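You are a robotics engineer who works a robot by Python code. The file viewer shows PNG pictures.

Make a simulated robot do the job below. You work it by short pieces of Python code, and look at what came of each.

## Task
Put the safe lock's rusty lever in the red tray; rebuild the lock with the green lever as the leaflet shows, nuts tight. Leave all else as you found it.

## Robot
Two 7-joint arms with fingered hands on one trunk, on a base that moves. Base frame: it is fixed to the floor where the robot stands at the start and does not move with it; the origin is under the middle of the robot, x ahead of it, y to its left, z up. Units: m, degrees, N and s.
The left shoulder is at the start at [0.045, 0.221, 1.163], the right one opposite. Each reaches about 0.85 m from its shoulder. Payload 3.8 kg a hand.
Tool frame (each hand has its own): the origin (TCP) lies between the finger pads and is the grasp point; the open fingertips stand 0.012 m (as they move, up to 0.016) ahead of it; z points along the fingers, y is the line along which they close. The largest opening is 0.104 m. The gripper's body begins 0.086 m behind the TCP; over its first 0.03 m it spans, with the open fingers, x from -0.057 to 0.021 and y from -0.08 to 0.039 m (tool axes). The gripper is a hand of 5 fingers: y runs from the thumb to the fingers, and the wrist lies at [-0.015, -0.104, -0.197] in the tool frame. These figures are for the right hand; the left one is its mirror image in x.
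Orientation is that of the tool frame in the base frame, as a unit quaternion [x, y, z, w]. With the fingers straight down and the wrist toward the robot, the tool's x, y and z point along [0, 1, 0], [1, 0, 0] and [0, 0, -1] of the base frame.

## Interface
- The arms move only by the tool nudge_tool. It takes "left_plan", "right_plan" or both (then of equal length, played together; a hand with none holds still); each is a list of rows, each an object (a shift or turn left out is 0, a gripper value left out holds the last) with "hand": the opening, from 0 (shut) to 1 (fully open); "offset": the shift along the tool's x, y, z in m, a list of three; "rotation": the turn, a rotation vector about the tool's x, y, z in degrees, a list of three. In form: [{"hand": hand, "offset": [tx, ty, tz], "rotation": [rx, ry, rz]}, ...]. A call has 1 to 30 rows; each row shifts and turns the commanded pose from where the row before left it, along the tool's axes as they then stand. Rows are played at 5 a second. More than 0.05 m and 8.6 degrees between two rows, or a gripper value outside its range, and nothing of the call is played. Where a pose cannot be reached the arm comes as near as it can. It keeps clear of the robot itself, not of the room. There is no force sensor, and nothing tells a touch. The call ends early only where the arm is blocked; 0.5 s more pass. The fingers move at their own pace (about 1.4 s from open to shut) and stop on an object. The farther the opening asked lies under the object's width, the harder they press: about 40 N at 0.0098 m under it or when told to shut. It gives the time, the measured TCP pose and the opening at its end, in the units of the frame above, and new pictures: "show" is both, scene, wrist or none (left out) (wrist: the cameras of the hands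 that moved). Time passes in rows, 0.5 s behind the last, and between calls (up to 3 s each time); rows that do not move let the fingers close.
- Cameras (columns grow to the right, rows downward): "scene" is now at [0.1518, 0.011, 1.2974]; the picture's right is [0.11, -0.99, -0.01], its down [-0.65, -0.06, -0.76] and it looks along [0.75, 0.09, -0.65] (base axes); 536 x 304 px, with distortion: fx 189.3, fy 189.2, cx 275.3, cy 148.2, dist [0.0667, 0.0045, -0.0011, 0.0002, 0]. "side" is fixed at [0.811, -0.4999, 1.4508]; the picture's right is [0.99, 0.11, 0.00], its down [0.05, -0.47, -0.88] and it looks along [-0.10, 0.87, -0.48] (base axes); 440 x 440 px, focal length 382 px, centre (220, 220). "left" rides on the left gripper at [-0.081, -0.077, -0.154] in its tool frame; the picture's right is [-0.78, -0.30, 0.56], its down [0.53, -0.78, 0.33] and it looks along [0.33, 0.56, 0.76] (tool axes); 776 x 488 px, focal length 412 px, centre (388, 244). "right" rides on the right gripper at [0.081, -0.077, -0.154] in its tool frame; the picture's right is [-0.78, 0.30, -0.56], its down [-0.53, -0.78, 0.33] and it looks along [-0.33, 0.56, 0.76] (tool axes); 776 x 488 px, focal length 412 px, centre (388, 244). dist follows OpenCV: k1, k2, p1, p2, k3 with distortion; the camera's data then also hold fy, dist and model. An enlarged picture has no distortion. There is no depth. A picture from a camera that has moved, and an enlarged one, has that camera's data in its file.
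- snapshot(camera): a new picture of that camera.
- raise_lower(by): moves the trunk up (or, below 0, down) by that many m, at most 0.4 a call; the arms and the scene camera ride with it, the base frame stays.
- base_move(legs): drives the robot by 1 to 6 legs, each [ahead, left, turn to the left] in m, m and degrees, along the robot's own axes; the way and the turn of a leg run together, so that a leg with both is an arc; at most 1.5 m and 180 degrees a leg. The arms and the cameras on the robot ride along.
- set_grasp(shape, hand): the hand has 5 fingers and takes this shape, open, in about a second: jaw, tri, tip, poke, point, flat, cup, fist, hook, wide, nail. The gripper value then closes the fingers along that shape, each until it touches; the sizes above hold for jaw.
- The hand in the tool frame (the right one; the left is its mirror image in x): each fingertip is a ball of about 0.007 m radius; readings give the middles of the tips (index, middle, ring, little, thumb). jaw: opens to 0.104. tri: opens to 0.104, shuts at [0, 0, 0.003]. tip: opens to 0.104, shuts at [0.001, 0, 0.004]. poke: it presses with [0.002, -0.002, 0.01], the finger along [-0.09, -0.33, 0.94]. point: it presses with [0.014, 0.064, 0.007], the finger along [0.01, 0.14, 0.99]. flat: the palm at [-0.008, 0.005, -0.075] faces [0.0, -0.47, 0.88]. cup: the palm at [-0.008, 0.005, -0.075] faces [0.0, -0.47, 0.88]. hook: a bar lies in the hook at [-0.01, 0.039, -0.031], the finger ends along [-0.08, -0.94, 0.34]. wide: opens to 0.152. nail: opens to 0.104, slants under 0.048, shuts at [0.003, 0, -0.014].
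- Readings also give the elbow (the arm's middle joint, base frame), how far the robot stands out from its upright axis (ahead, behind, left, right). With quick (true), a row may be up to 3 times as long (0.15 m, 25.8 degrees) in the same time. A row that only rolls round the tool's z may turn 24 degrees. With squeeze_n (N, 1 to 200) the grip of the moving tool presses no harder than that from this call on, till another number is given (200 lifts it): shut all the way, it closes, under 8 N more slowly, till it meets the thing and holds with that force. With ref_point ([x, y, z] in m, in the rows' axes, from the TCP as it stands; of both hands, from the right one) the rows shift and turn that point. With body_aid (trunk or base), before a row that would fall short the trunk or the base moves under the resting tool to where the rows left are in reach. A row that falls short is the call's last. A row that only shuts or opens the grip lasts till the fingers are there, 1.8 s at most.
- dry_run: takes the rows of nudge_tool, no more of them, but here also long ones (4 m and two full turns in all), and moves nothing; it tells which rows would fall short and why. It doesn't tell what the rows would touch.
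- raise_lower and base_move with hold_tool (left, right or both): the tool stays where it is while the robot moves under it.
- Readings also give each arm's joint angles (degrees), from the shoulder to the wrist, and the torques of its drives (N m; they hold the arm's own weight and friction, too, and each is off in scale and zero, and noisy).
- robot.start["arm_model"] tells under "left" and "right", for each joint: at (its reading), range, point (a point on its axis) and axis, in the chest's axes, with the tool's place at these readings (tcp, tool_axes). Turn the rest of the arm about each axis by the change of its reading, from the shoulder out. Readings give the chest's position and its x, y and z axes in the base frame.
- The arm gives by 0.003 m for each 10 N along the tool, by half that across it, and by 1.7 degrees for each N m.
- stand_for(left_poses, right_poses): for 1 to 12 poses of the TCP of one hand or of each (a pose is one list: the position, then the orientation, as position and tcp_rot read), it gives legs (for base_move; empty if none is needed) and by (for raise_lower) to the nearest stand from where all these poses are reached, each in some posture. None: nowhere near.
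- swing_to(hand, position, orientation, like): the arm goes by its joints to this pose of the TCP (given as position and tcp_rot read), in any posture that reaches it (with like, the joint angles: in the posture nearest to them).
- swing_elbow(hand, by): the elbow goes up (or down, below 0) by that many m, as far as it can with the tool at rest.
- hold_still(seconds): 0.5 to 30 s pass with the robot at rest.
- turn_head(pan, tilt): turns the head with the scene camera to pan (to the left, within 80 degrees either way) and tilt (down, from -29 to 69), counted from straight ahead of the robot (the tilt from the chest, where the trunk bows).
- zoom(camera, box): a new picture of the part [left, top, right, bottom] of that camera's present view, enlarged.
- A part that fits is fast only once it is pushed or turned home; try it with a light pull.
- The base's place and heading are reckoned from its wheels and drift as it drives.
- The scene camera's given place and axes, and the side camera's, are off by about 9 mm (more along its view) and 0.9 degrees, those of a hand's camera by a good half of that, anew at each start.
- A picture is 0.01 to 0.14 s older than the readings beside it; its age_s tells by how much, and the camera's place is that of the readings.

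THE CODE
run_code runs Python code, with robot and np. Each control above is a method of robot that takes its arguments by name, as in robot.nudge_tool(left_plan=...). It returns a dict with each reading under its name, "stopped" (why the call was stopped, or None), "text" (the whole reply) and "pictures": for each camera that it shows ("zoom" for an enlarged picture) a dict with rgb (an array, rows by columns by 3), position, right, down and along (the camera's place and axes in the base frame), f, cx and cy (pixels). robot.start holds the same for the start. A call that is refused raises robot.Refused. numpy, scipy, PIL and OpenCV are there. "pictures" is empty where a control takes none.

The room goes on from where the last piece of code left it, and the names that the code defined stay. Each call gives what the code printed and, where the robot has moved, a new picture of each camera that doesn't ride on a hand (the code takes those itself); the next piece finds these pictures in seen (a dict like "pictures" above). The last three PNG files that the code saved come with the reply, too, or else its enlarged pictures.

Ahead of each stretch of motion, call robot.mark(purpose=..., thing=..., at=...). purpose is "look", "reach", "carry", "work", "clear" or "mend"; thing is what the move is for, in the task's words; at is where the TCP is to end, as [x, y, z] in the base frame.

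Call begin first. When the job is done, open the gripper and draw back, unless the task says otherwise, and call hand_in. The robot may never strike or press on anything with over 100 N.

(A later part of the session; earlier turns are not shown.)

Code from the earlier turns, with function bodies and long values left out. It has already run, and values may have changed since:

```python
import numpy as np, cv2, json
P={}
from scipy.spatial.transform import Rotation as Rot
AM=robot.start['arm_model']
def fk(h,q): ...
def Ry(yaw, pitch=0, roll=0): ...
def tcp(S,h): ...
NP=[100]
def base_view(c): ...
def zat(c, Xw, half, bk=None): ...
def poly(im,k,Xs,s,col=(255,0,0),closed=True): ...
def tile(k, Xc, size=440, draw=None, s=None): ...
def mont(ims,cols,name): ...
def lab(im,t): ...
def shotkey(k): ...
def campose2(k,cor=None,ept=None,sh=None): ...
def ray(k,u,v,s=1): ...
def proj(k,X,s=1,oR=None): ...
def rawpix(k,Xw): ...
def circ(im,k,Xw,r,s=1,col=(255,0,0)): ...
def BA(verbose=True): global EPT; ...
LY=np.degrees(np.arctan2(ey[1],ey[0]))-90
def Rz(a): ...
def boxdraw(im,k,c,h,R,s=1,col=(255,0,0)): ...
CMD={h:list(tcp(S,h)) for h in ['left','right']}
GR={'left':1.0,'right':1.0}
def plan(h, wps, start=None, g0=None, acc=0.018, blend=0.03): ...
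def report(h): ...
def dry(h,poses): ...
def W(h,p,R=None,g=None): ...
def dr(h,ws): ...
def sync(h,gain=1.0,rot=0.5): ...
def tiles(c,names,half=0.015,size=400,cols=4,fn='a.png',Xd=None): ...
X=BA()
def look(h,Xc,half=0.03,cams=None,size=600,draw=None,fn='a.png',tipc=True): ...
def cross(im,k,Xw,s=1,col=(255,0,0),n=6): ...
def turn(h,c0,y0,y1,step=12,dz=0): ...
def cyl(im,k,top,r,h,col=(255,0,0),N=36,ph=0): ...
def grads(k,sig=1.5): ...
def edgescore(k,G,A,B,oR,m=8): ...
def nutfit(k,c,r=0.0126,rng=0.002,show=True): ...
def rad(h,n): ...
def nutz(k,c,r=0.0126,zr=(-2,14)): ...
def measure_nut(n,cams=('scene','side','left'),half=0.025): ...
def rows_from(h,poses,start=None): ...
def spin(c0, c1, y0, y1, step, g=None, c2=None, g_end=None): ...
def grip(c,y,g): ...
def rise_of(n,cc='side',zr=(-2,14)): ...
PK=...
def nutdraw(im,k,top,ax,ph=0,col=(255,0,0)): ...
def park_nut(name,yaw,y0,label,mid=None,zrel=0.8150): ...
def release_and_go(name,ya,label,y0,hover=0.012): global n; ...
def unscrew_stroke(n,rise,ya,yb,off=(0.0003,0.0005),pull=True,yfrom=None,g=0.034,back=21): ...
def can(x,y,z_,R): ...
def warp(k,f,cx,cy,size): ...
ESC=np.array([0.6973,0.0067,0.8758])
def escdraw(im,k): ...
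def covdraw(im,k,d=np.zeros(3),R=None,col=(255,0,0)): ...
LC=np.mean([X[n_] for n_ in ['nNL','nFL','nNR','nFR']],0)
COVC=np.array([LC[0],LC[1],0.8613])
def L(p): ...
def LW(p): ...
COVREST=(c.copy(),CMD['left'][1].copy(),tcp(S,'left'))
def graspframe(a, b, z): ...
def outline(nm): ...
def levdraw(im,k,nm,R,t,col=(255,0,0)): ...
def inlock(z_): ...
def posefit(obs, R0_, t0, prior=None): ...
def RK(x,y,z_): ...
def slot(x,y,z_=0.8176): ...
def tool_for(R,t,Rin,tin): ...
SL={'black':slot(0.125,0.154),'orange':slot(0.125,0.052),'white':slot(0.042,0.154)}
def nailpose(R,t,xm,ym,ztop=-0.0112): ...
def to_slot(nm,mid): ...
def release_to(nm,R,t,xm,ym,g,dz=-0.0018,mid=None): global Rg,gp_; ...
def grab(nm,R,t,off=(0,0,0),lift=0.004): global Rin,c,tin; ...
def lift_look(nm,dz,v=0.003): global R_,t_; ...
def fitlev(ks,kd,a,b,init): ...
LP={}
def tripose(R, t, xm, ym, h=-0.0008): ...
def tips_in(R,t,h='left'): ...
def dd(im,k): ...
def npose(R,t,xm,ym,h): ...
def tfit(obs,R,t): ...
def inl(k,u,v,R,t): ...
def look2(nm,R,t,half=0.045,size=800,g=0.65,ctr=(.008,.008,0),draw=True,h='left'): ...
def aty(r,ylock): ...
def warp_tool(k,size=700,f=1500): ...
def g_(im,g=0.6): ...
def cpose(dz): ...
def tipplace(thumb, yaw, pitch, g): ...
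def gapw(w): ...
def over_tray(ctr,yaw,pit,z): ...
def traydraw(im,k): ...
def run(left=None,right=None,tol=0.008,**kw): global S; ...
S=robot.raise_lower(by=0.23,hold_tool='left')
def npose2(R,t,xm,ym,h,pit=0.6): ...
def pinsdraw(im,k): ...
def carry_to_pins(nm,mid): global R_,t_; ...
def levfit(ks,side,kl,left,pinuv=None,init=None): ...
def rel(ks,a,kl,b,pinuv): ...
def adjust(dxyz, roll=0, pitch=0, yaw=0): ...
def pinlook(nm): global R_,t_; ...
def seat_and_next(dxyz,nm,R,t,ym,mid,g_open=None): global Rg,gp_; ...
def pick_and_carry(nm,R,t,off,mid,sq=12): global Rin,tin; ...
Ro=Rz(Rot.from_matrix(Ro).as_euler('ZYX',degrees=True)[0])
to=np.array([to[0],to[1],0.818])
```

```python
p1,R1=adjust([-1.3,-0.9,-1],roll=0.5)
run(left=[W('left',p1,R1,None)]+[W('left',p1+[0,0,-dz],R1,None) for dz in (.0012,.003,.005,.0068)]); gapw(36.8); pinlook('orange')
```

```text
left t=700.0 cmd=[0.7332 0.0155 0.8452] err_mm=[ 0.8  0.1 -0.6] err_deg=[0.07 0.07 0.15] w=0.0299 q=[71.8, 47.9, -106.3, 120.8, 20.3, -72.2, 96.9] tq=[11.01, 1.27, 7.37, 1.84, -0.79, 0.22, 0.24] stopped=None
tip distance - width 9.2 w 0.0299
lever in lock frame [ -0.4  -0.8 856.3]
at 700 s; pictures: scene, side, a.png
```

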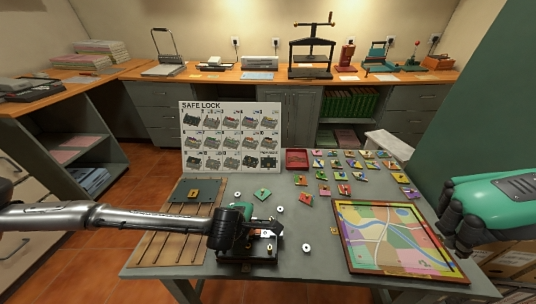

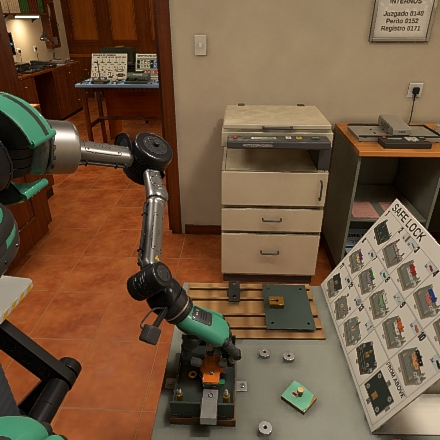

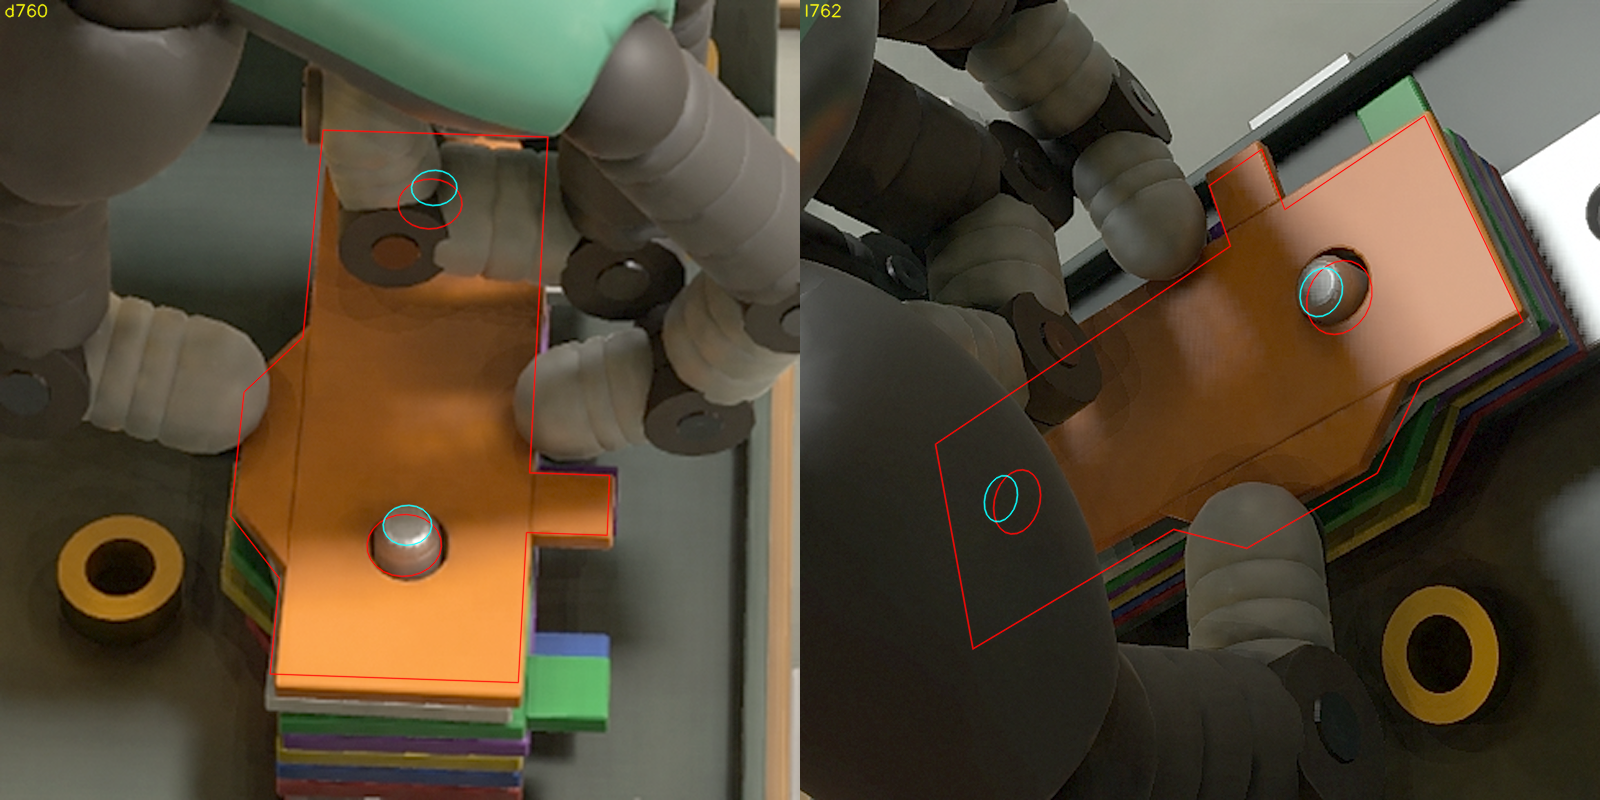

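```python
Rb=SL['black'][0]; tb=SL['black'][1]+[-0.001,0,0.0004]
seat_and_next([0,0,-0.3],'black',Rb,tb,0.0,[0.75,0.19,0.878])
```

```text
left t=704.2 cmd=[0.7332 0.0155 0.8449] err_mm=[ 0.5  0.1 -1. ] err_deg=[0.07 0.07 0.15] w=0.0429 q=[71.7, 47.9, -106.3, 120.6, 20.2, -72.0, 97.0] tq=[12.11, 1.59, 7.97, 2.54, -0.82, 0.01, 0.17] stopped=None
left t=707.6 cmd=[0.7581 0.2849 0.805 ] err_mm=[-0.5  1.4 -2.3] err_deg=[-0.03 -0.05  0.05] w=0.0443 q=[68.2, 79.5, -106.5, 105.1, 23.8, -30.4, 76.1] tq=[9.07, 4.1, 8.27, 0.49, -0.5, 0.22, 0.21] stopped=None
tips in lever frame [[39.8, 3.0, -0.6], [-18.6, 2.6, 0.2]]
at 709 s; pictures: scene, side, a.png, b.png
```

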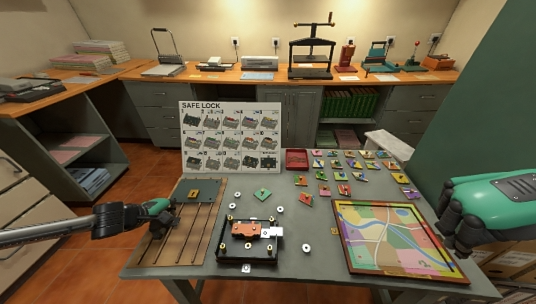

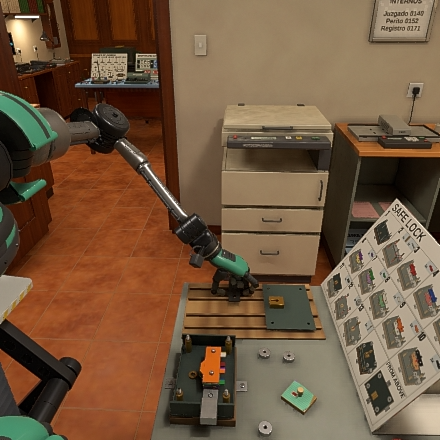

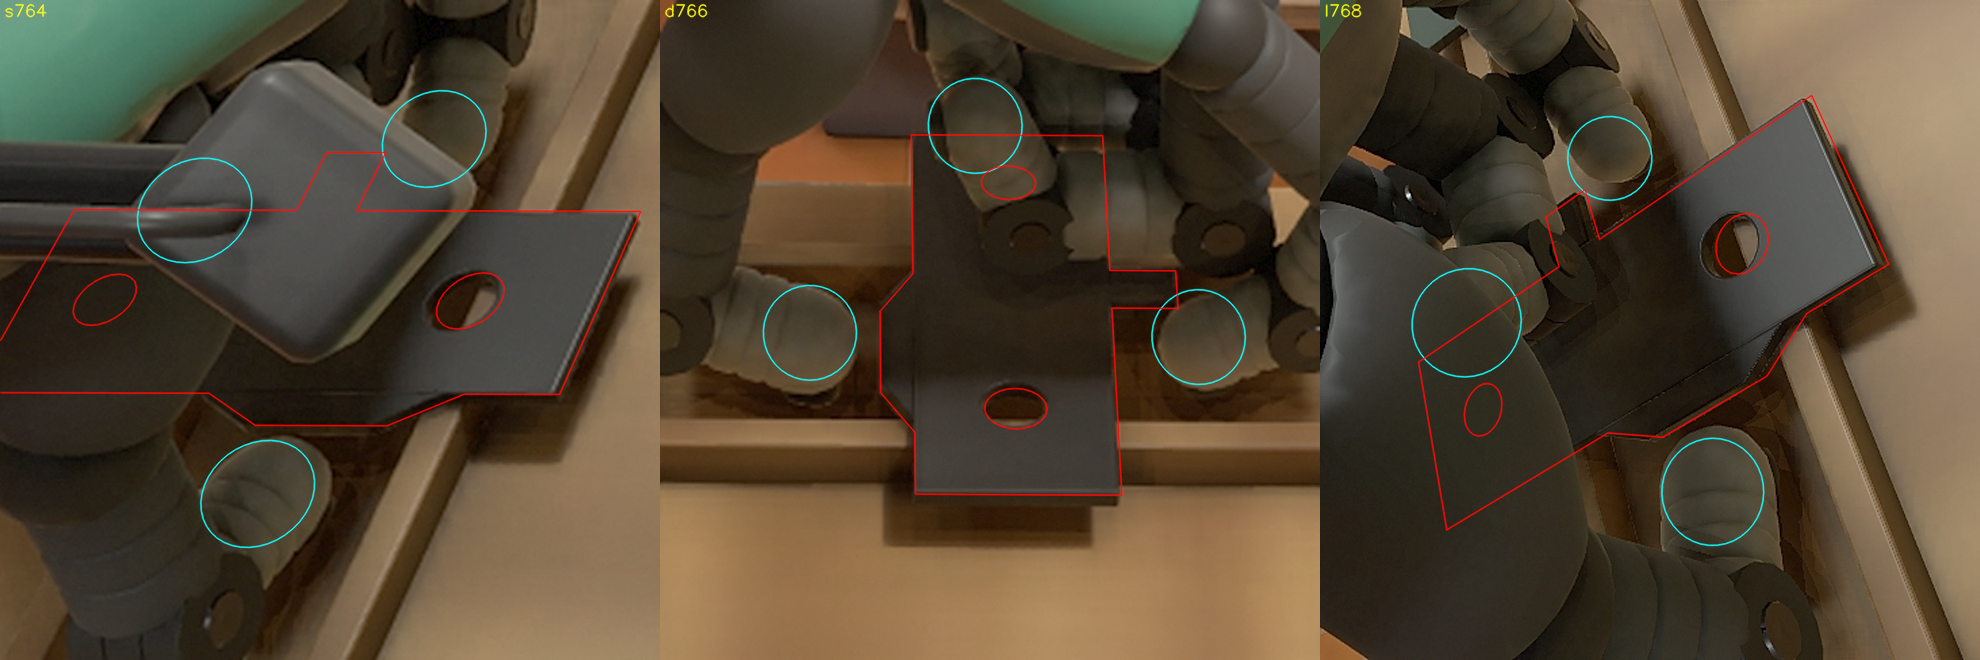

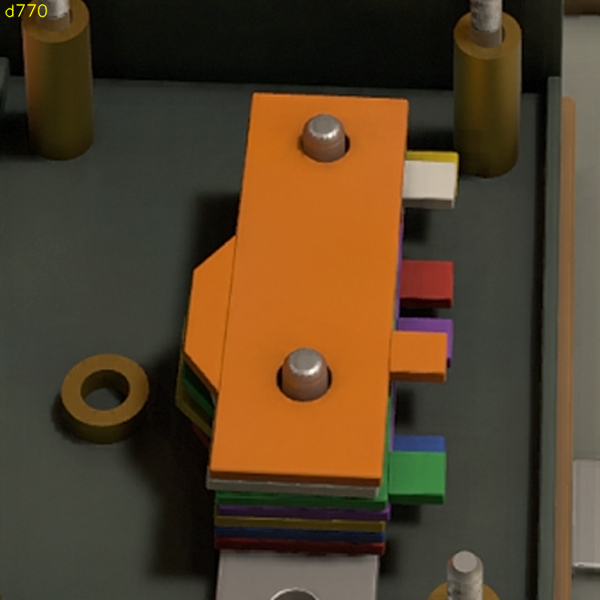

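```python
tb=tb+[-0.0002,0.0005,0]
pick_and_carry('black',Rb,tb,[-0.0005,0.0012,0.0002],[0.745,0.13,0.88])
```

```text
left t=713.4 cmd=[0.7576 0.2861 0.8052] err_mm=[-1.  -0.5  0.9] err_deg=[ 0.07 -0.29 -0.11] w=0.0283 q=[68.4, 80.0, -106.4, 105.5, 24.0, -30.4, 75.8] tq=[7.63, 3.88, 7.04, 0.58, -0.4, 0.27, 0.23] stopped=None
tip distance - width 9.0 w 0.0283
tips in lever frame [[30.8, -0.8, 2.4], [-13.3, 0.7, 2.6]]
left t=714.3 cmd=[0.7576 0.2861 0.8182] err_mm=[-0.7  0.2 -2.2] err_deg=[-0.03 -0.05 -0.11] w=0.0277 q=[69.5, 81.4, -105.9, 107.1, 26.6, -31.3, 73.1] tq=[9.56, 4.19, 8.64, 0.66, -0.39, 0.22, 0.13] stopped=None
tip distance - width 9.0 w 0.0277
[0.7349 0.0123 0.8537] [ 3.7 -0.9  0. ]
left t=718.1 cmd=[0.7349 0.0123 0.8537] err_mm=[ 1.3  1.4 -0.8] err_deg=[ 0.02 -0.16  0.21] w=0.0285 q=[72.8, 48.0, -106.5, 121.4, 20.8, -72.2, 97.2] tq=[12.06, 1.25, 8.27, 2.46, -0.95, 0.07, 0.15] stopped=None
tip distance - width 9.1 w 0.0285
lever in lock frame [  1.3   1.3 864. ]
at 718 s; pictures: scene, side, a.png
```

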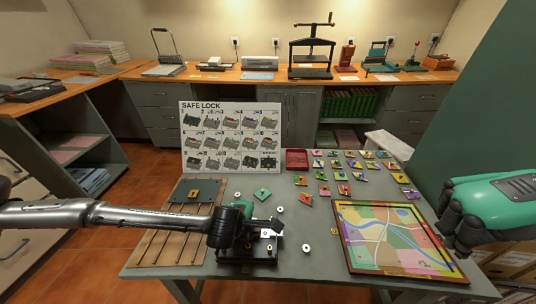

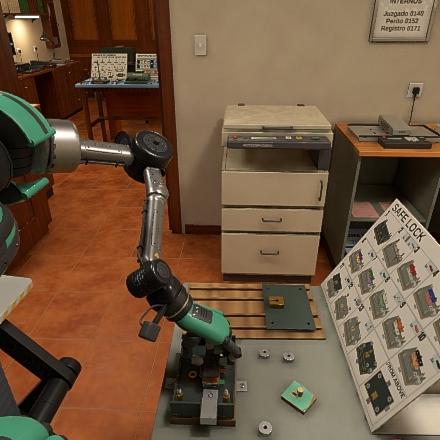

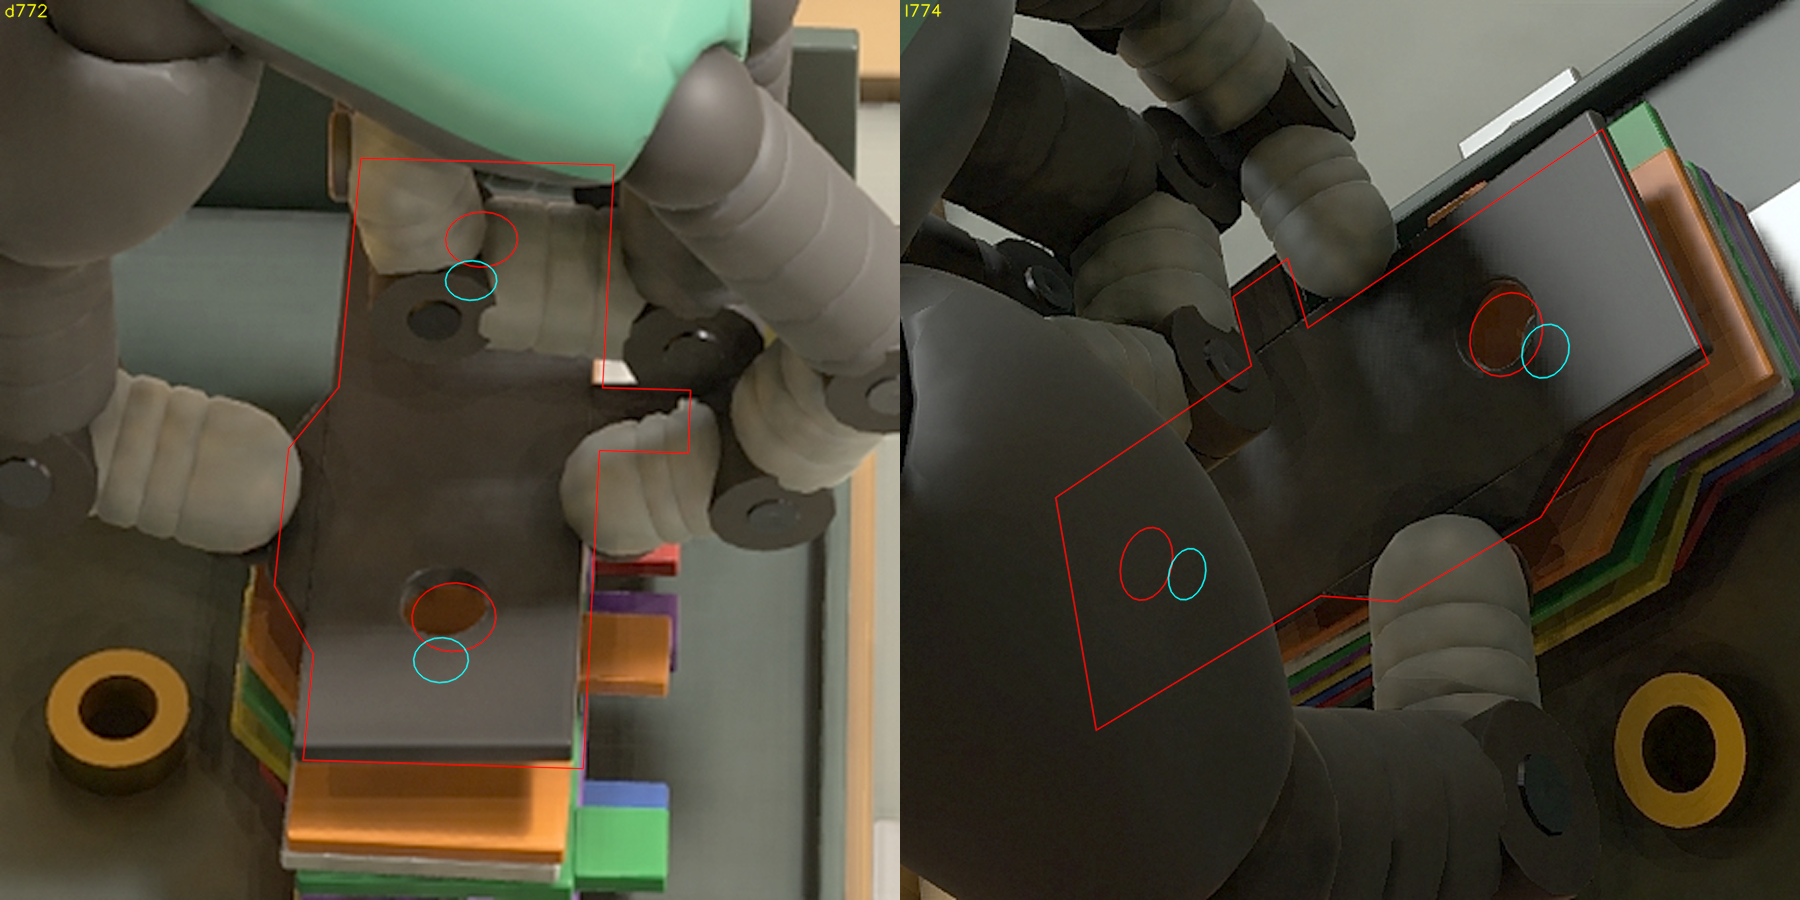

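```python
d=proj('l774',LW([-.0261,-.0003,.8322]))-np.array([781,750]); pin=proj('l774',LW([.012,-.0145,.8588]))-d; print(d,pin)
for nm,a,b in (('HR (12,-14.3)',(444,602),(596,324)),('FR (27,-33.5)',(572,745),(686,114)),('NR (-3,-33.9)',(295,743),(799,347)),('tab root(27,18)',(594,386),(352,352))): print(nm,*rel('d772',a,'l774',b,pin))
mont([g_(np.asarray(P[k]['rgb']).astype(np.uint8),0.42) for k in ('d772','l774')],2,'a.png')
```

```text
[-3.2745 12.463 ] [648.1105 338.0603]
HR (12,-14.3) [ 12.5 -12.9 866.3] 0.2
FR (27,-33.5) [ 27.5 -31.9 867.5] 0.3
NR (-3,-33.9) [ -2.1 -32.6 867. ] 0.2
tab root(27,18) [ 27.4  18.5 865.5] 0.2
at 718 s; pictures: a.png
```

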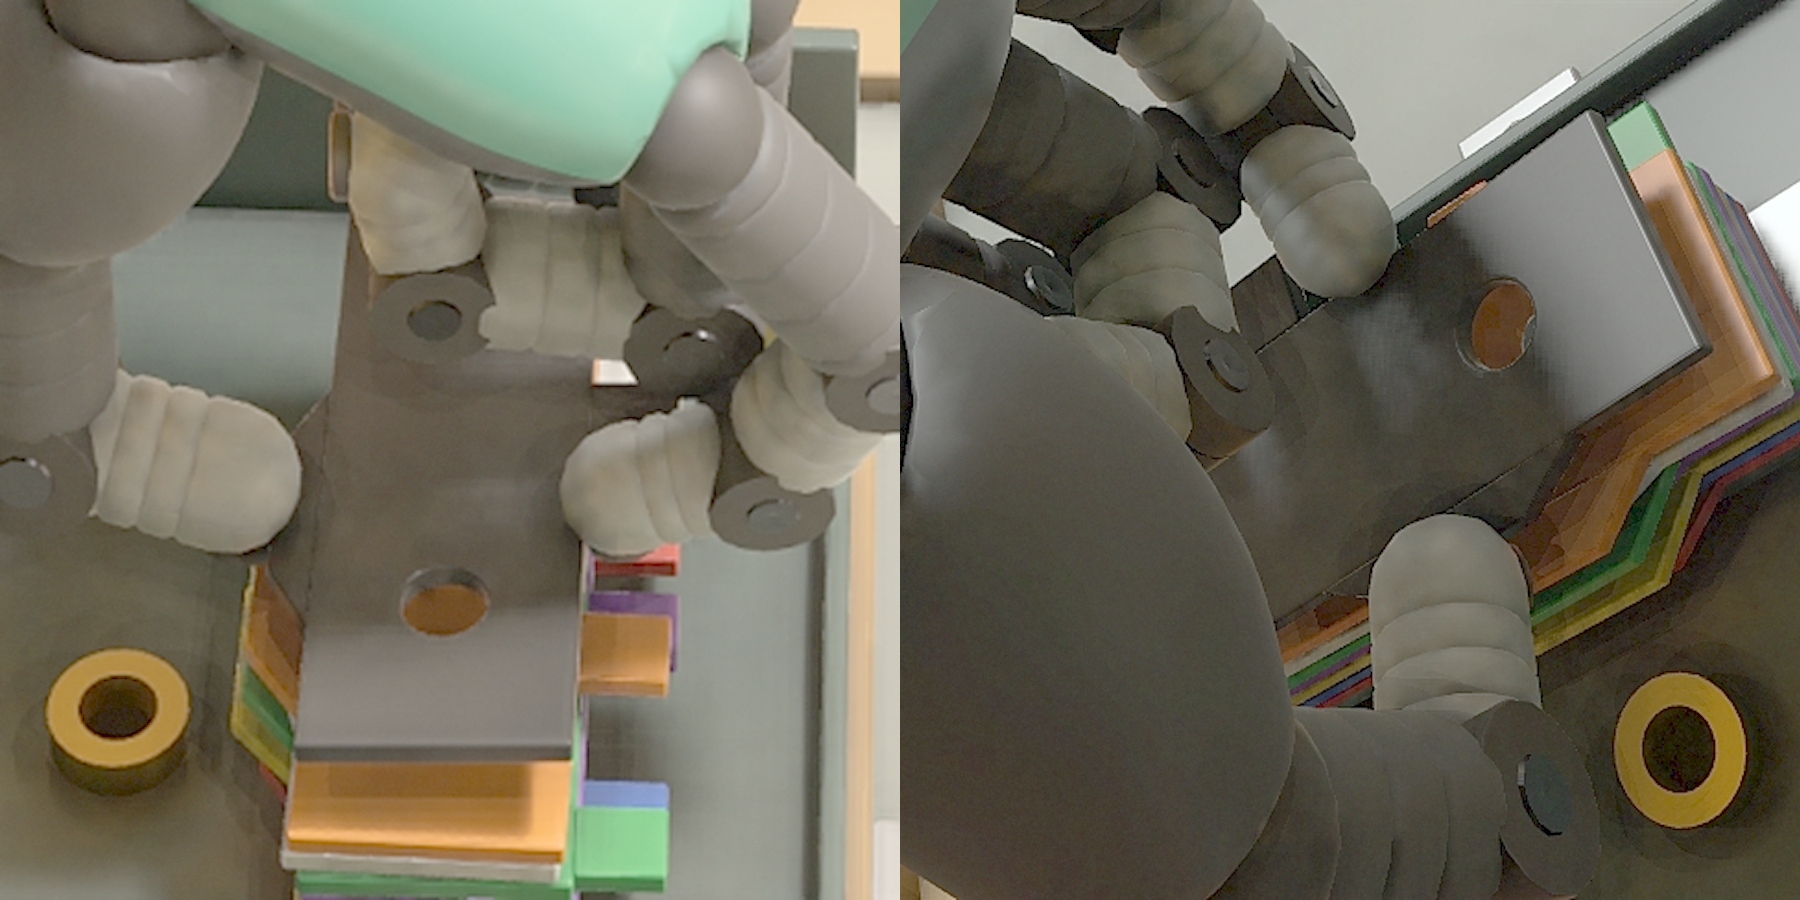

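```python
p1,R1=adjust([-0.3,-1.5,-0.3],roll=4.5)
run(left=[W('left',p1,R1,None),W('left',p1+[0,0,-.0005],R1,None)]+[W('left',p1+[0,0,-dz],R1,None) for dz in (.002,.004,.0058)]); gapw(35); pinlook('black')
```

```text
left t=721.7 cmd=[0.7347 0.0118 0.8478] err_mm=[ 1.1  0.5 -1.9] err_deg=[0.21 0.17 0.26] w=0.0285 q=[72.6, 44.2, -106.8, 119.4, 21.5, -76.9, 95.7] tq=[12.44, 1.46, 8.14, 2.7, -0.82, -0.05, 0.17] stopped=None
tip distance - width 9.1 w 0.0285
lever in lock frame [  0.9  -1.  856.8]
at 722 s; pictures: scene, side, a.png
```

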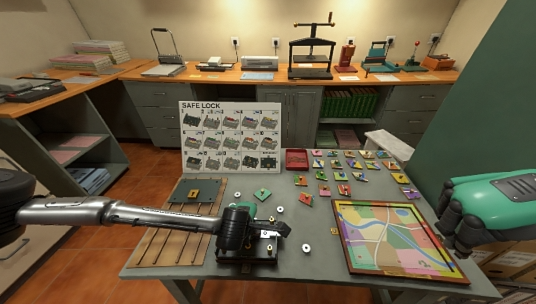

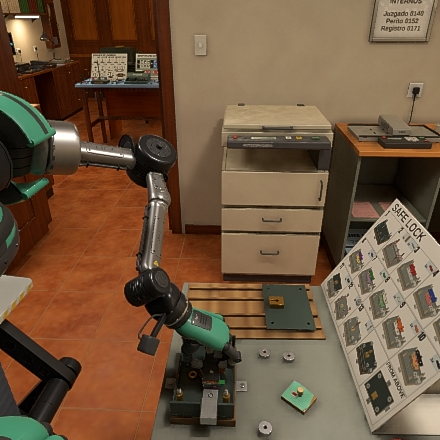

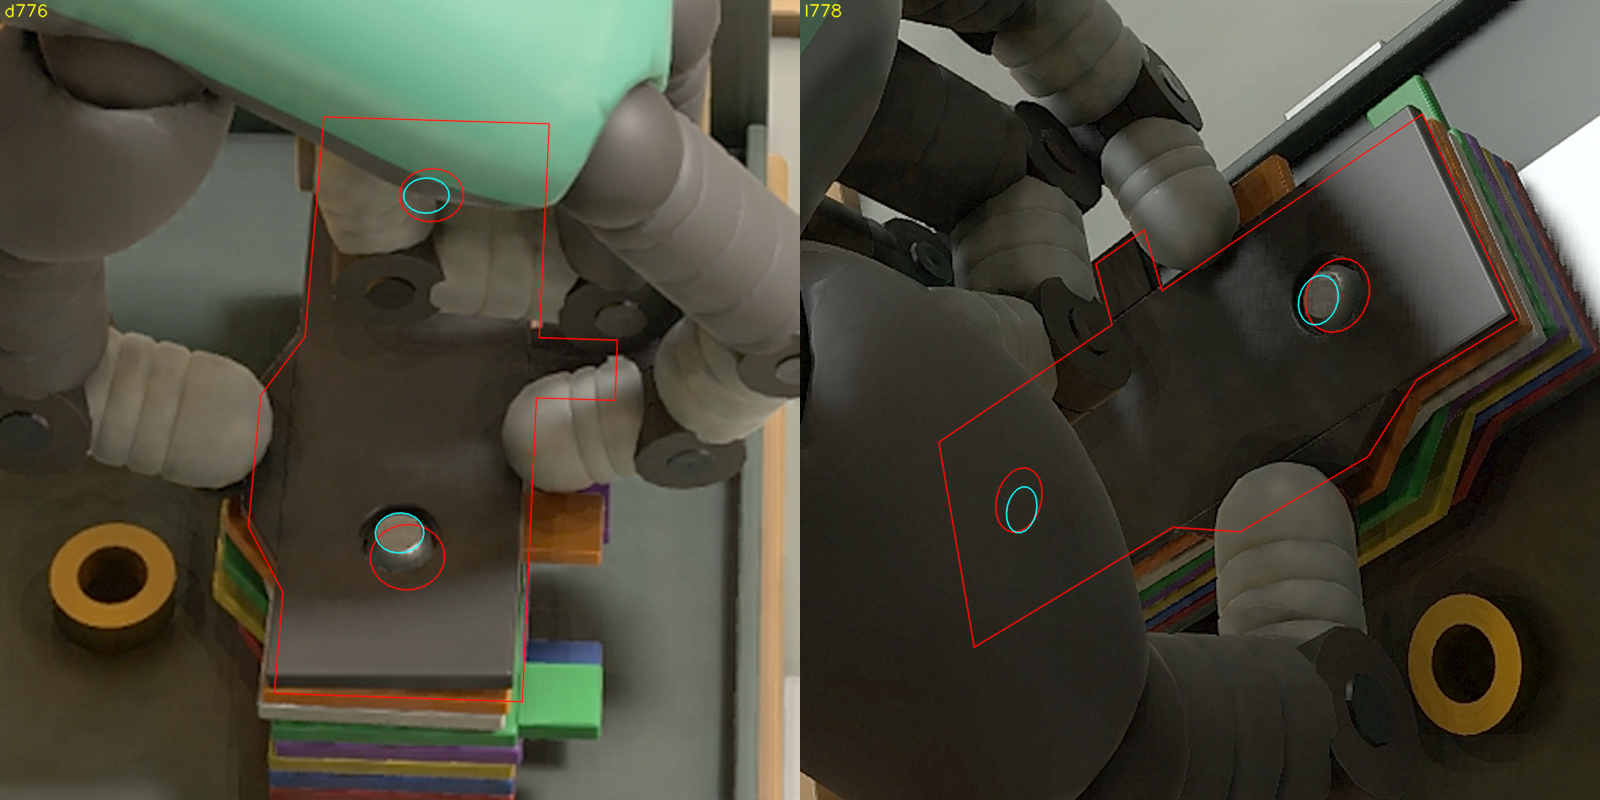

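```python
p1,R1=CMD['left']; w0=S['left_gripper_width']
robot.mark(purpose='clear',thing='black lever',at=[0.80,0.20,0.92])
run(left=[W('left',p1,R1,w0+0.014)]+plan('left',[([p1[0],p1[1],.882],None,None,0.018),([0.80,0.20,0.92],Ry(5.7,0,0),0.06,0.04)],blend=0.015))
ims=[]
for c_ in ('scene','side'):
    k=zat(c_,LW([.01,.008,.85]),0.06); ims.append(lab(g_(tile(k,None,900),0.7),k))
mont(ims,2,'a.png')
```

```text
left t=725.4 cmd=[0.8  0.2  0.92] err_mm=[ 0.  -0.4 -1. ] err_deg=[-0.14 -0.49  0.05] w=0.0597 q=[83.6, 75.5, -102.6, 116.7, 41.7, -51.4, 67.2] tq=[10.99, 1.43, 9.38, 0.82, -0.71, 0.25, 0.21] stopped=None
at 726 s; pictures: scene, side, a.png
```

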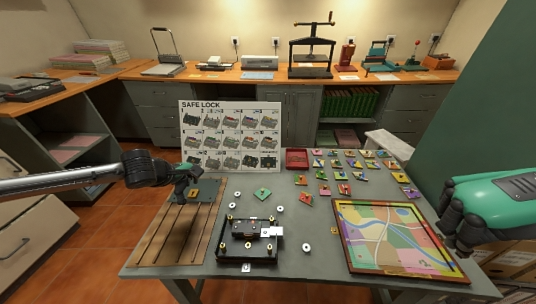

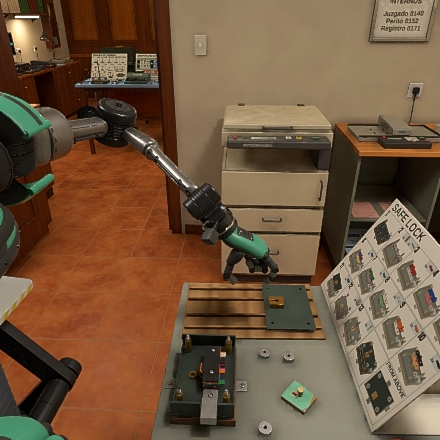

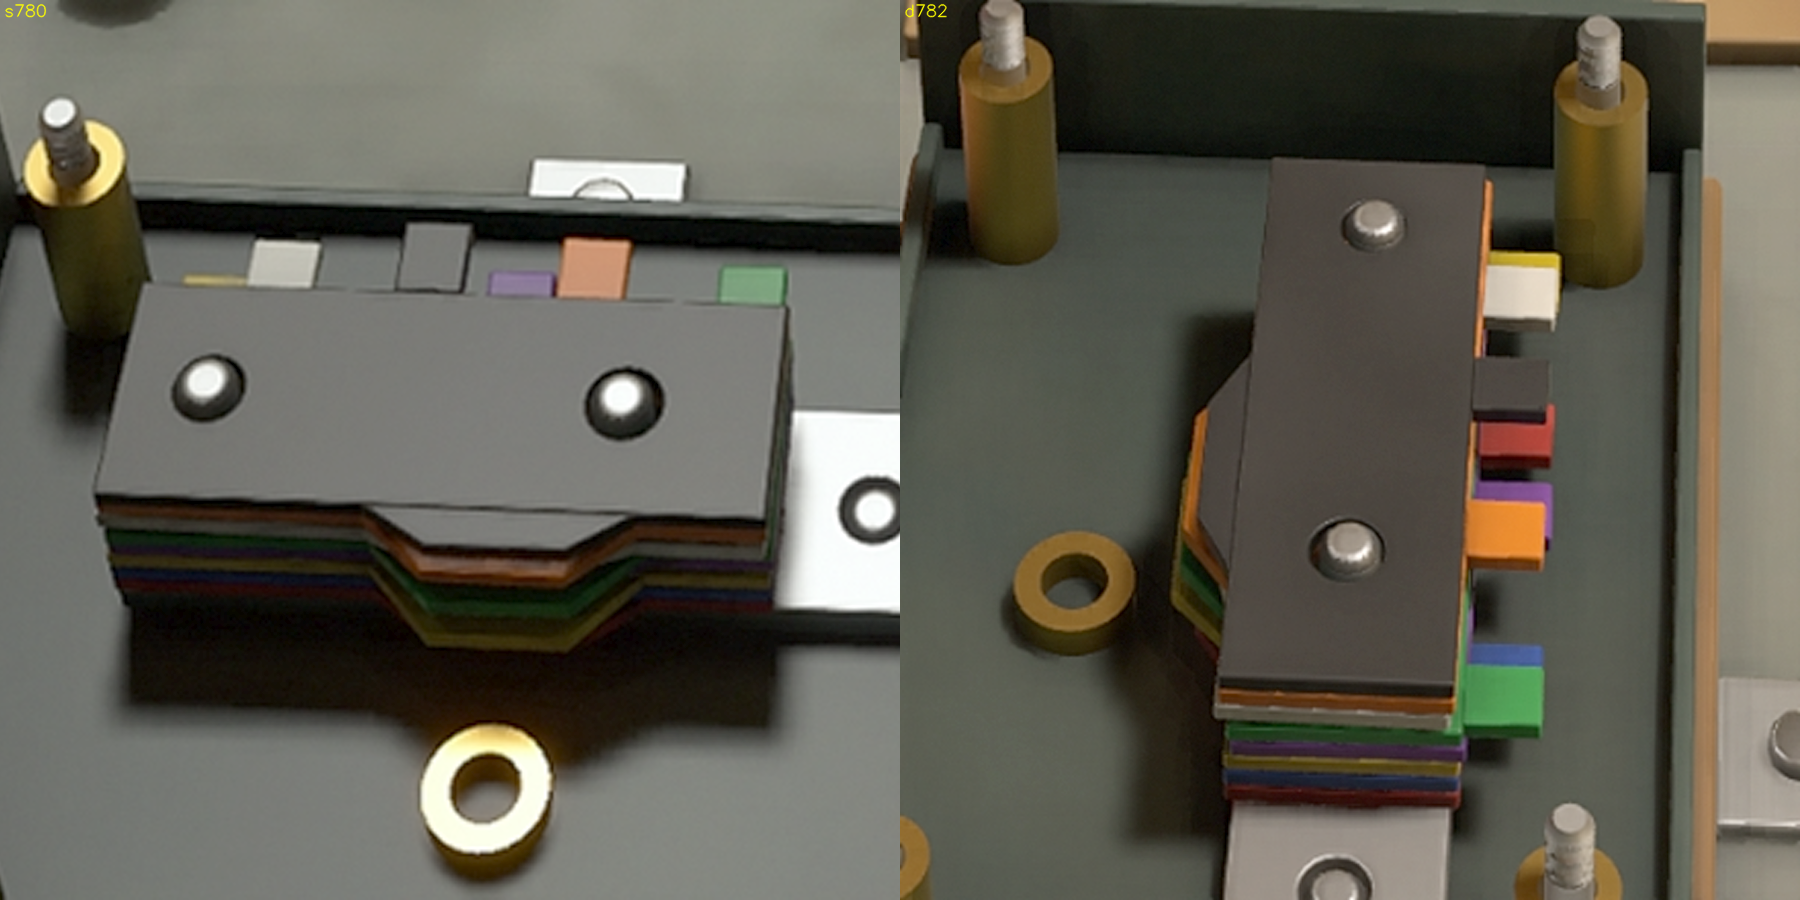

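```python
def quat(R): return Rot.from_matrix(R).as_quat().tolist()
for h,m in (('right',1),):
  for z in (0.01,0.03,0.05,0.06,0.07,0.08,0.10):
    out=[]
    for pit in (-40,-28,-15,0):
      for yaw in (0,90,180,-90):
        r=robot.stand_for(**{h+'_poses':[[0.483,-0.53,z]+quat(Ry(yaw,pit,0))]})
        t=r['text'].replace('\n',' ')
        if 'None' not in t and 'nowhere' not in t: out.append((pit,yaw,t[:60]))
    print(h,z,out[:3],len(out))
p=robot.snapshot(camera='right')['pictures']['right']; P['r783']=p; NP[0]=784
a=np.asarray(p['rgb']).astype(np.uint8)
mont([cv2.resize(a,None,fx=1.5,fy=1.5)],1,'a.png')
```

```text
right 0.01 [] 0
right 0.03 [] 0
right 0.05 [] 0
right 0.06 [] 0
right 0.07 [] 0
right 0.08 [] 0
right 0.1 [(-40, 0, 'legs: [[0.0, -0.15, 0.0]] by: -0.3'), (-40, 90, 'legs: [[0.0, -0.075, 0.0]] by: -0.3'), (-40, 180, 'legs: [[0.0, -0.075, 0.0]] by: -0.3')] 12
at 733 s; pictures: scene, side, a.png
```

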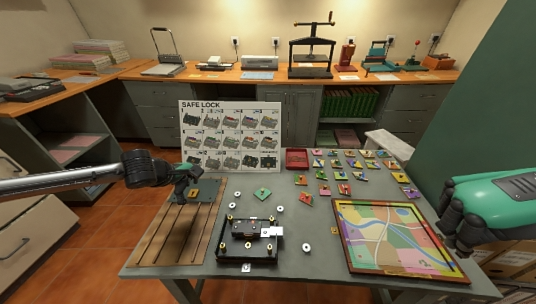

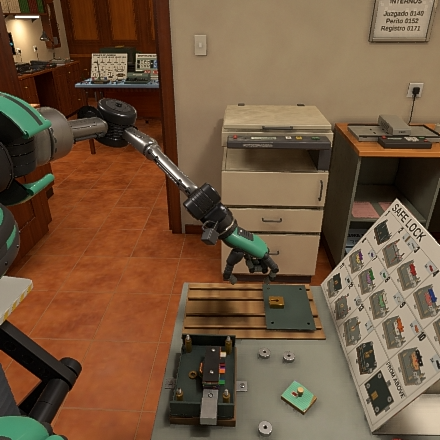

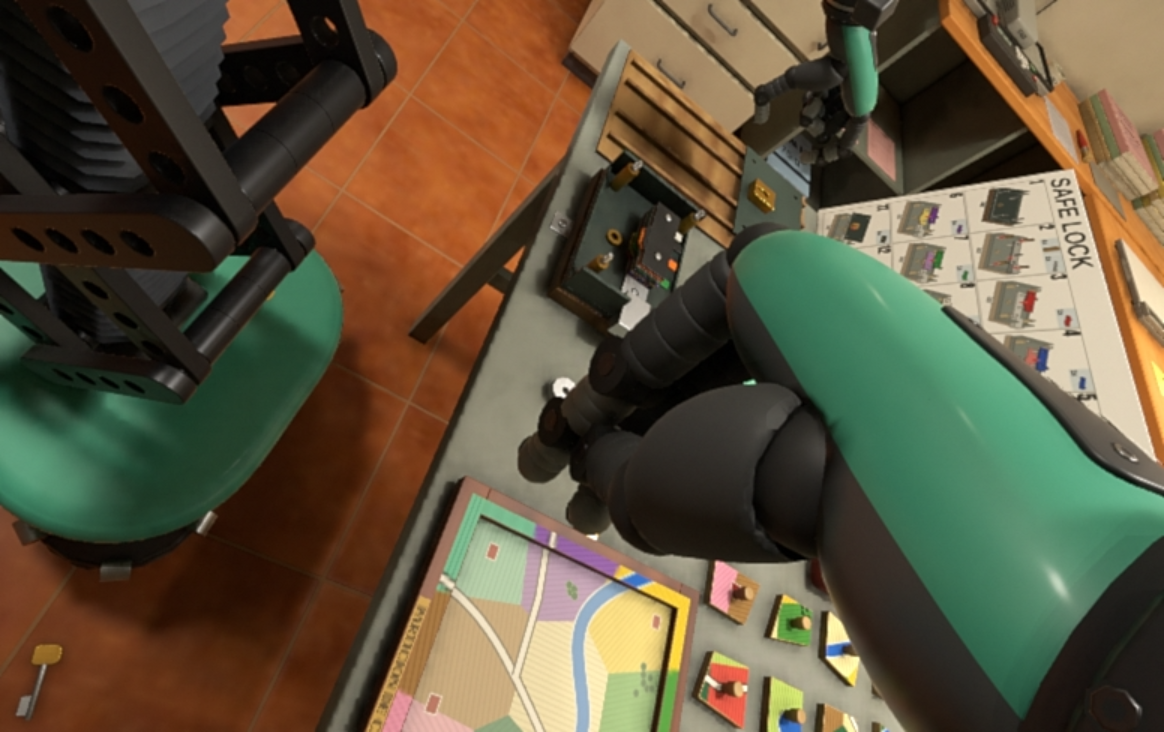

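```python
CMD['right']=list(tcp(S,'right'))
def probe(p,R):
    r=robot.dry_run(right_plan=rows_from('right',[(np.array([0.55,-0.55,0.7]),Ry(45,0,0),None),(np.array(p),R,None)])); t=r['text'].split('\n')[0]; i=t.find('short by'); return t[i:i+210]
for z in (0.02,0.04,0.05,0.06,0.07,0.08,0.1):
    print(z,probe([0.47,-0.46,z],Ry(0,-28,0)))
for z in (0.04,0.06,0.08):
    print(z,probe([0.47,-0.46,z],Ry(-90,-20,0)))
m=AM['right']; print(m['point'][0],m['point'][1],m['point'][2]); 
for q4 in (2,6,10,14,20):
    q=np.array(m['at'],float); q[3]=q4; p,R,pts=fk('right',q); print(q4,np.linalg.norm(pts[5]-pts[1]),np.linalg.norm(p-pts[5]),np.round(R.T@(pts[5]-p),4),np.round(R.T@(pts[6]-p),4))
```

```text
0.02 short by 0.467 m and 36.0 degrees; no clear posture reaches the last pose from here; with body_aid the robot looks for a place from which the rows are in reach)
0.04 short by 0.446 m and 35.0 degrees; no clear posture reaches the last pose from here; with body_aid the robot looks for a place from which the rows are in reach)
0.05 short by 0.435 m and 35.0 degrees; no clear posture reaches the last pose from here; with body_aid the robot looks for a place from which the rows are in reach)
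0.06 short by 0.424 m and 34.0 degrees; no clear posture reaches the last pose from here; with body_aid the robot looks for a place from which the rows are in reach)
0.07 short by 0.413 m and 34.0 degrees; the last pose is in reach with the trunk moved by -0.3 m; with body_aid the robot looks for a place from which the rows are in reach)
0.08 short by 0.402 m and 33.0 degrees; the last pose is in reach with the trunk moved by -0.3 m; with body_aid the robot looks for a place from which the rows are in reach)
0.1 short by 0.381 m and 32.0 degrees; the last pose is in reach with the trunk moved by -0.3 m; with body_aid the robot looks for a place from which the rows are in reach)
0.04 short by 0.434 m and 88.0 degrees; no clear posture reaches the last pose from here; with body_aid the robot looks for a place from which the rows are in reach)
0.06 short by 0.412 m and 86.0 degrees; the last pose is in reach with the trunk moved by -0.3 m; with body_aid the robot looks for a place from which the rows are in reach)
0.08 short by 0.389 m and 83.0 degrees; the last pose is in reach with the trunk moved by -0.3 m; with body_aid the robot looks for a place from which the rows are in reach)
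[0.0397, -0.1521, 0.0002] [0.0397, -0.2212, 0.0002] [0.0808, -0.2336, -0.0762]
2 0.620853075499901 0.22366233478169728 [-0.015  -0.1044 -0.1972] [-0.015  -0.0713 -0.1533]
6 0.622165506633946 0.22366233478169717 [-0.015  -0.1044 -0.1972] [-0.015  -0.0713 -0.1533]
10 0.6227224366309231 0.22366233478169717 [-0.015  -0.1044 -0.1972] [-0.015  -0.0713 -0.1533]
14 0.6225231802190176 0.2236623347816972 [-0.015  -0.1044 -0.1972] [-0.015  -0.0713 -0.1533]
20 0.6208072367699524 0.2236623347816972 [-0.015  -0.1044 -0.1972] [-0.015  -0.0713 -0.1533]
at 736 s; pictures: scene, side
```

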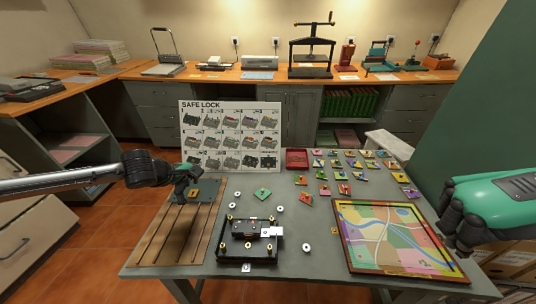

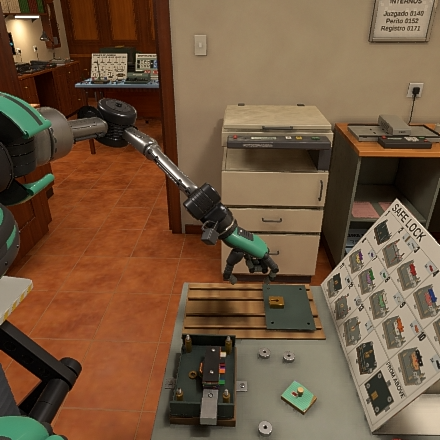

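```python
print({k:np.round(v,4) for k,v in X.items() if k.startswith('n')}, ESC, COVREST, PK, LC, LY)
ims=[]
for c_ in ('scene','side'):
    k=zat(c_,np.array([0.894,0.25,0.818]),0.10); ims.append(lab(g_(tile(k,None,900),0.7),k))
mont(ims,2,'a.png')
```

```text
{'nFL': array([0.7625, 0.0754, 0.8739]), 'nFR': array([ 0.7706, -0.0523,  0.8739]), 'nNL': array([0.6787, 0.0699, 0.8739]), 'nNR': array([ 0.687 , -0.0576,  0.8739])} [0.6973 0.0067 0.8758] (array([0.868, 0.247, 0.83 ]), array([[-0.0993,  0.9951,  0.    ],
       [ 0.9951,  0.0993,  0.    ],
       [ 0.    ,  0.    , -1.    ]]), (array([0.8701, 0.2483, 0.8307]), array([[-0.1017,  0.9948,  0.0043],
       [ 0.9948,  0.1017, -0.0012],
       [-0.0016,  0.0042, -1.    ]]))) {'nFL': array([0.838, 0.085]), 'nFR': array([ 0.842, -0.075]), 'nNR': array([ 0.72, -0.16]), 'nNL': array([0.89 , 0.092])} [0.7247 0.0088 0.8739] 3.785888006953499
at 738 s; pictures: a.png
```

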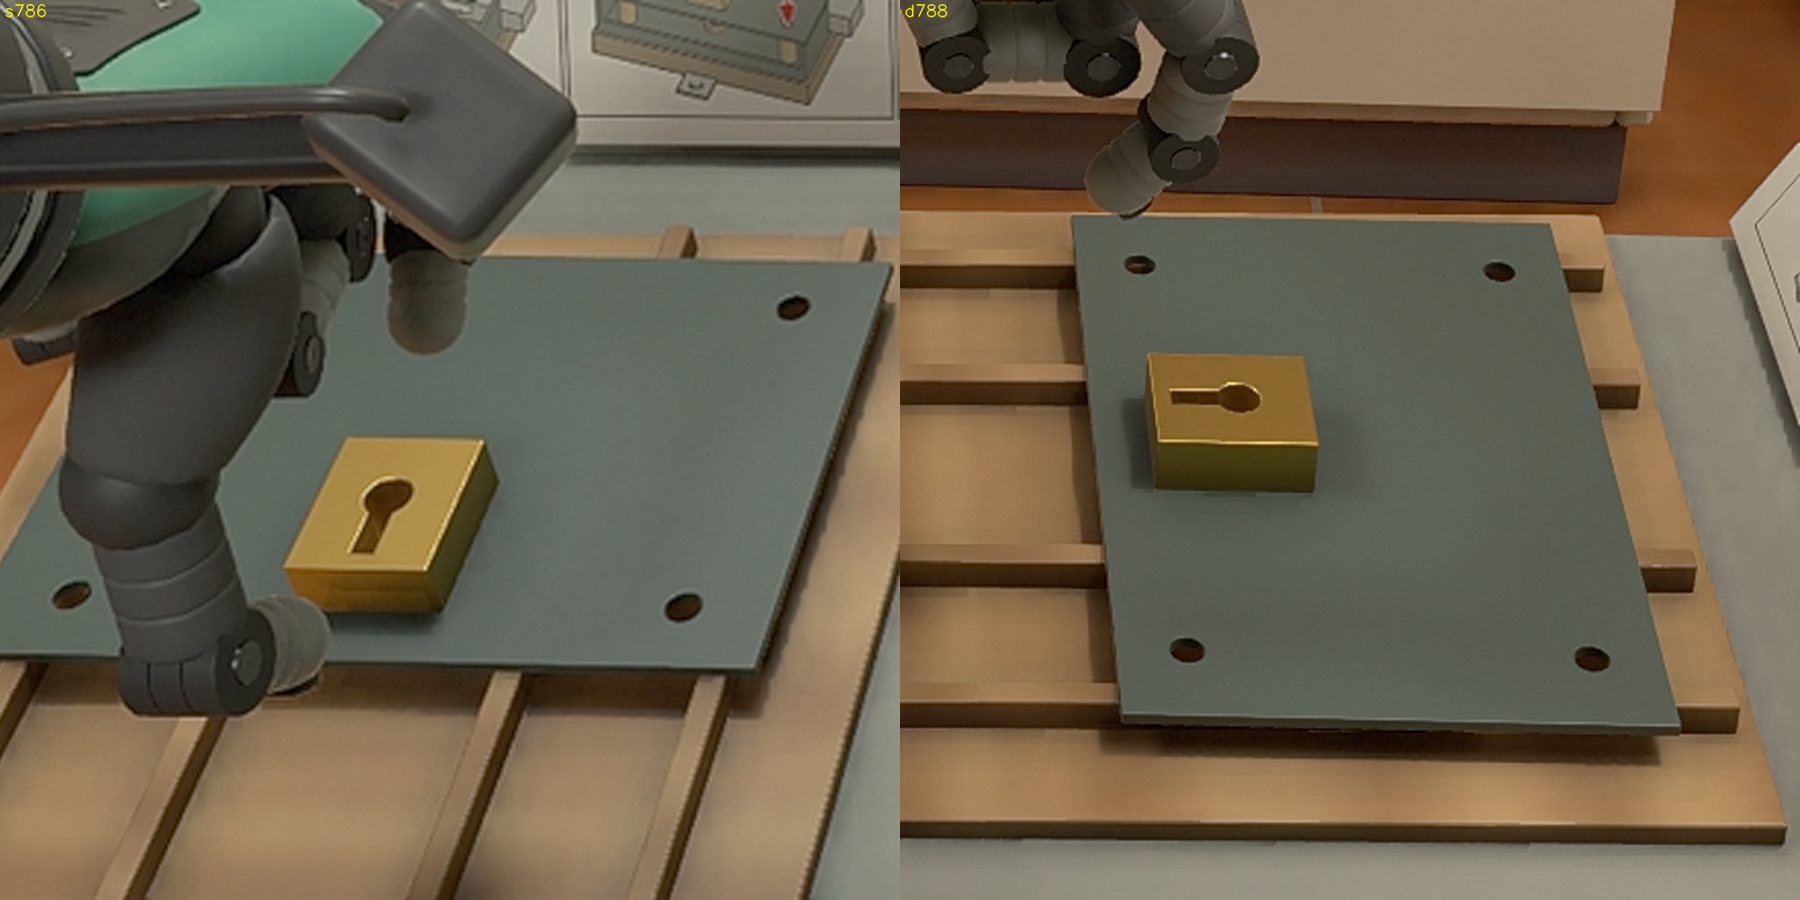

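```python
print(CMD['left'],GR)
print(tcp(S,'left'))
print(COVREST, COVC, ESC, LC, LY)
print(X.keys())
print([k for k in P.keys()][-12:])
```

```text
[array([0.8 , 0.2 , 0.92]), array([[-0.0993,  0.9951,  0.    ],
       [ 0.9951,  0.0993, -0.    ],
       [ 0.    ,  0.    , -1.    ]])] {'left': np.float64(0.576923076923077), 'right': np.float64(0.0)}
(array([0.8   , 0.1996, 0.919 ]), array([[-0.1002,  0.9949,  0.0086],
       [ 0.995 ,  0.1003, -0.0024],
       [-0.0032,  0.0083, -1.    ]]))
(array([0.868, 0.247, 0.83 ]), array([[-0.0993,  0.9951,  0.    ],
       [ 0.9951,  0.0993,  0.    ],
       [ 0.    ,  0.    , -1.    ]]), (array([0.8701, 0.2483, 0.8307]), array([[-0.1017,  0.9948,  0.0043],
       [ 0.9948,  0.1017, -0.0012],
       [-0.0016,  0.0042, -1.    ]]))) [0.7247 0.0088 0.8613] [0.6973 0.0067 0.8758] [0.7247 0.0088 0.8739] 3.785888006953499
dict_keys(['baseNLb', 'baseNRb', 'bdFL', 'bdFR', 'bdNL', 'bdNR', 'boltTF', 'boltTN', 'brFL', 'brFR', 'brNL', 'brNR', 'covFL', 'covFR', 'covNL', 'covNR', 'escFR', 'escNL', 'escNR', 'gL', 'gR', 'knob', 'nFL', 'nFR', 'nNL', 'nNR', 'pF', 'pL', 'pN', 'pR', 'screwF', 'screwN'])
['d776', 'l777', 'l778', 's779', 's780', 'd781', 'd782', 'r783', 's785', 's786', 'd787', 'd788']
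at 738 s; pictures: none, as the robot has not moved
```

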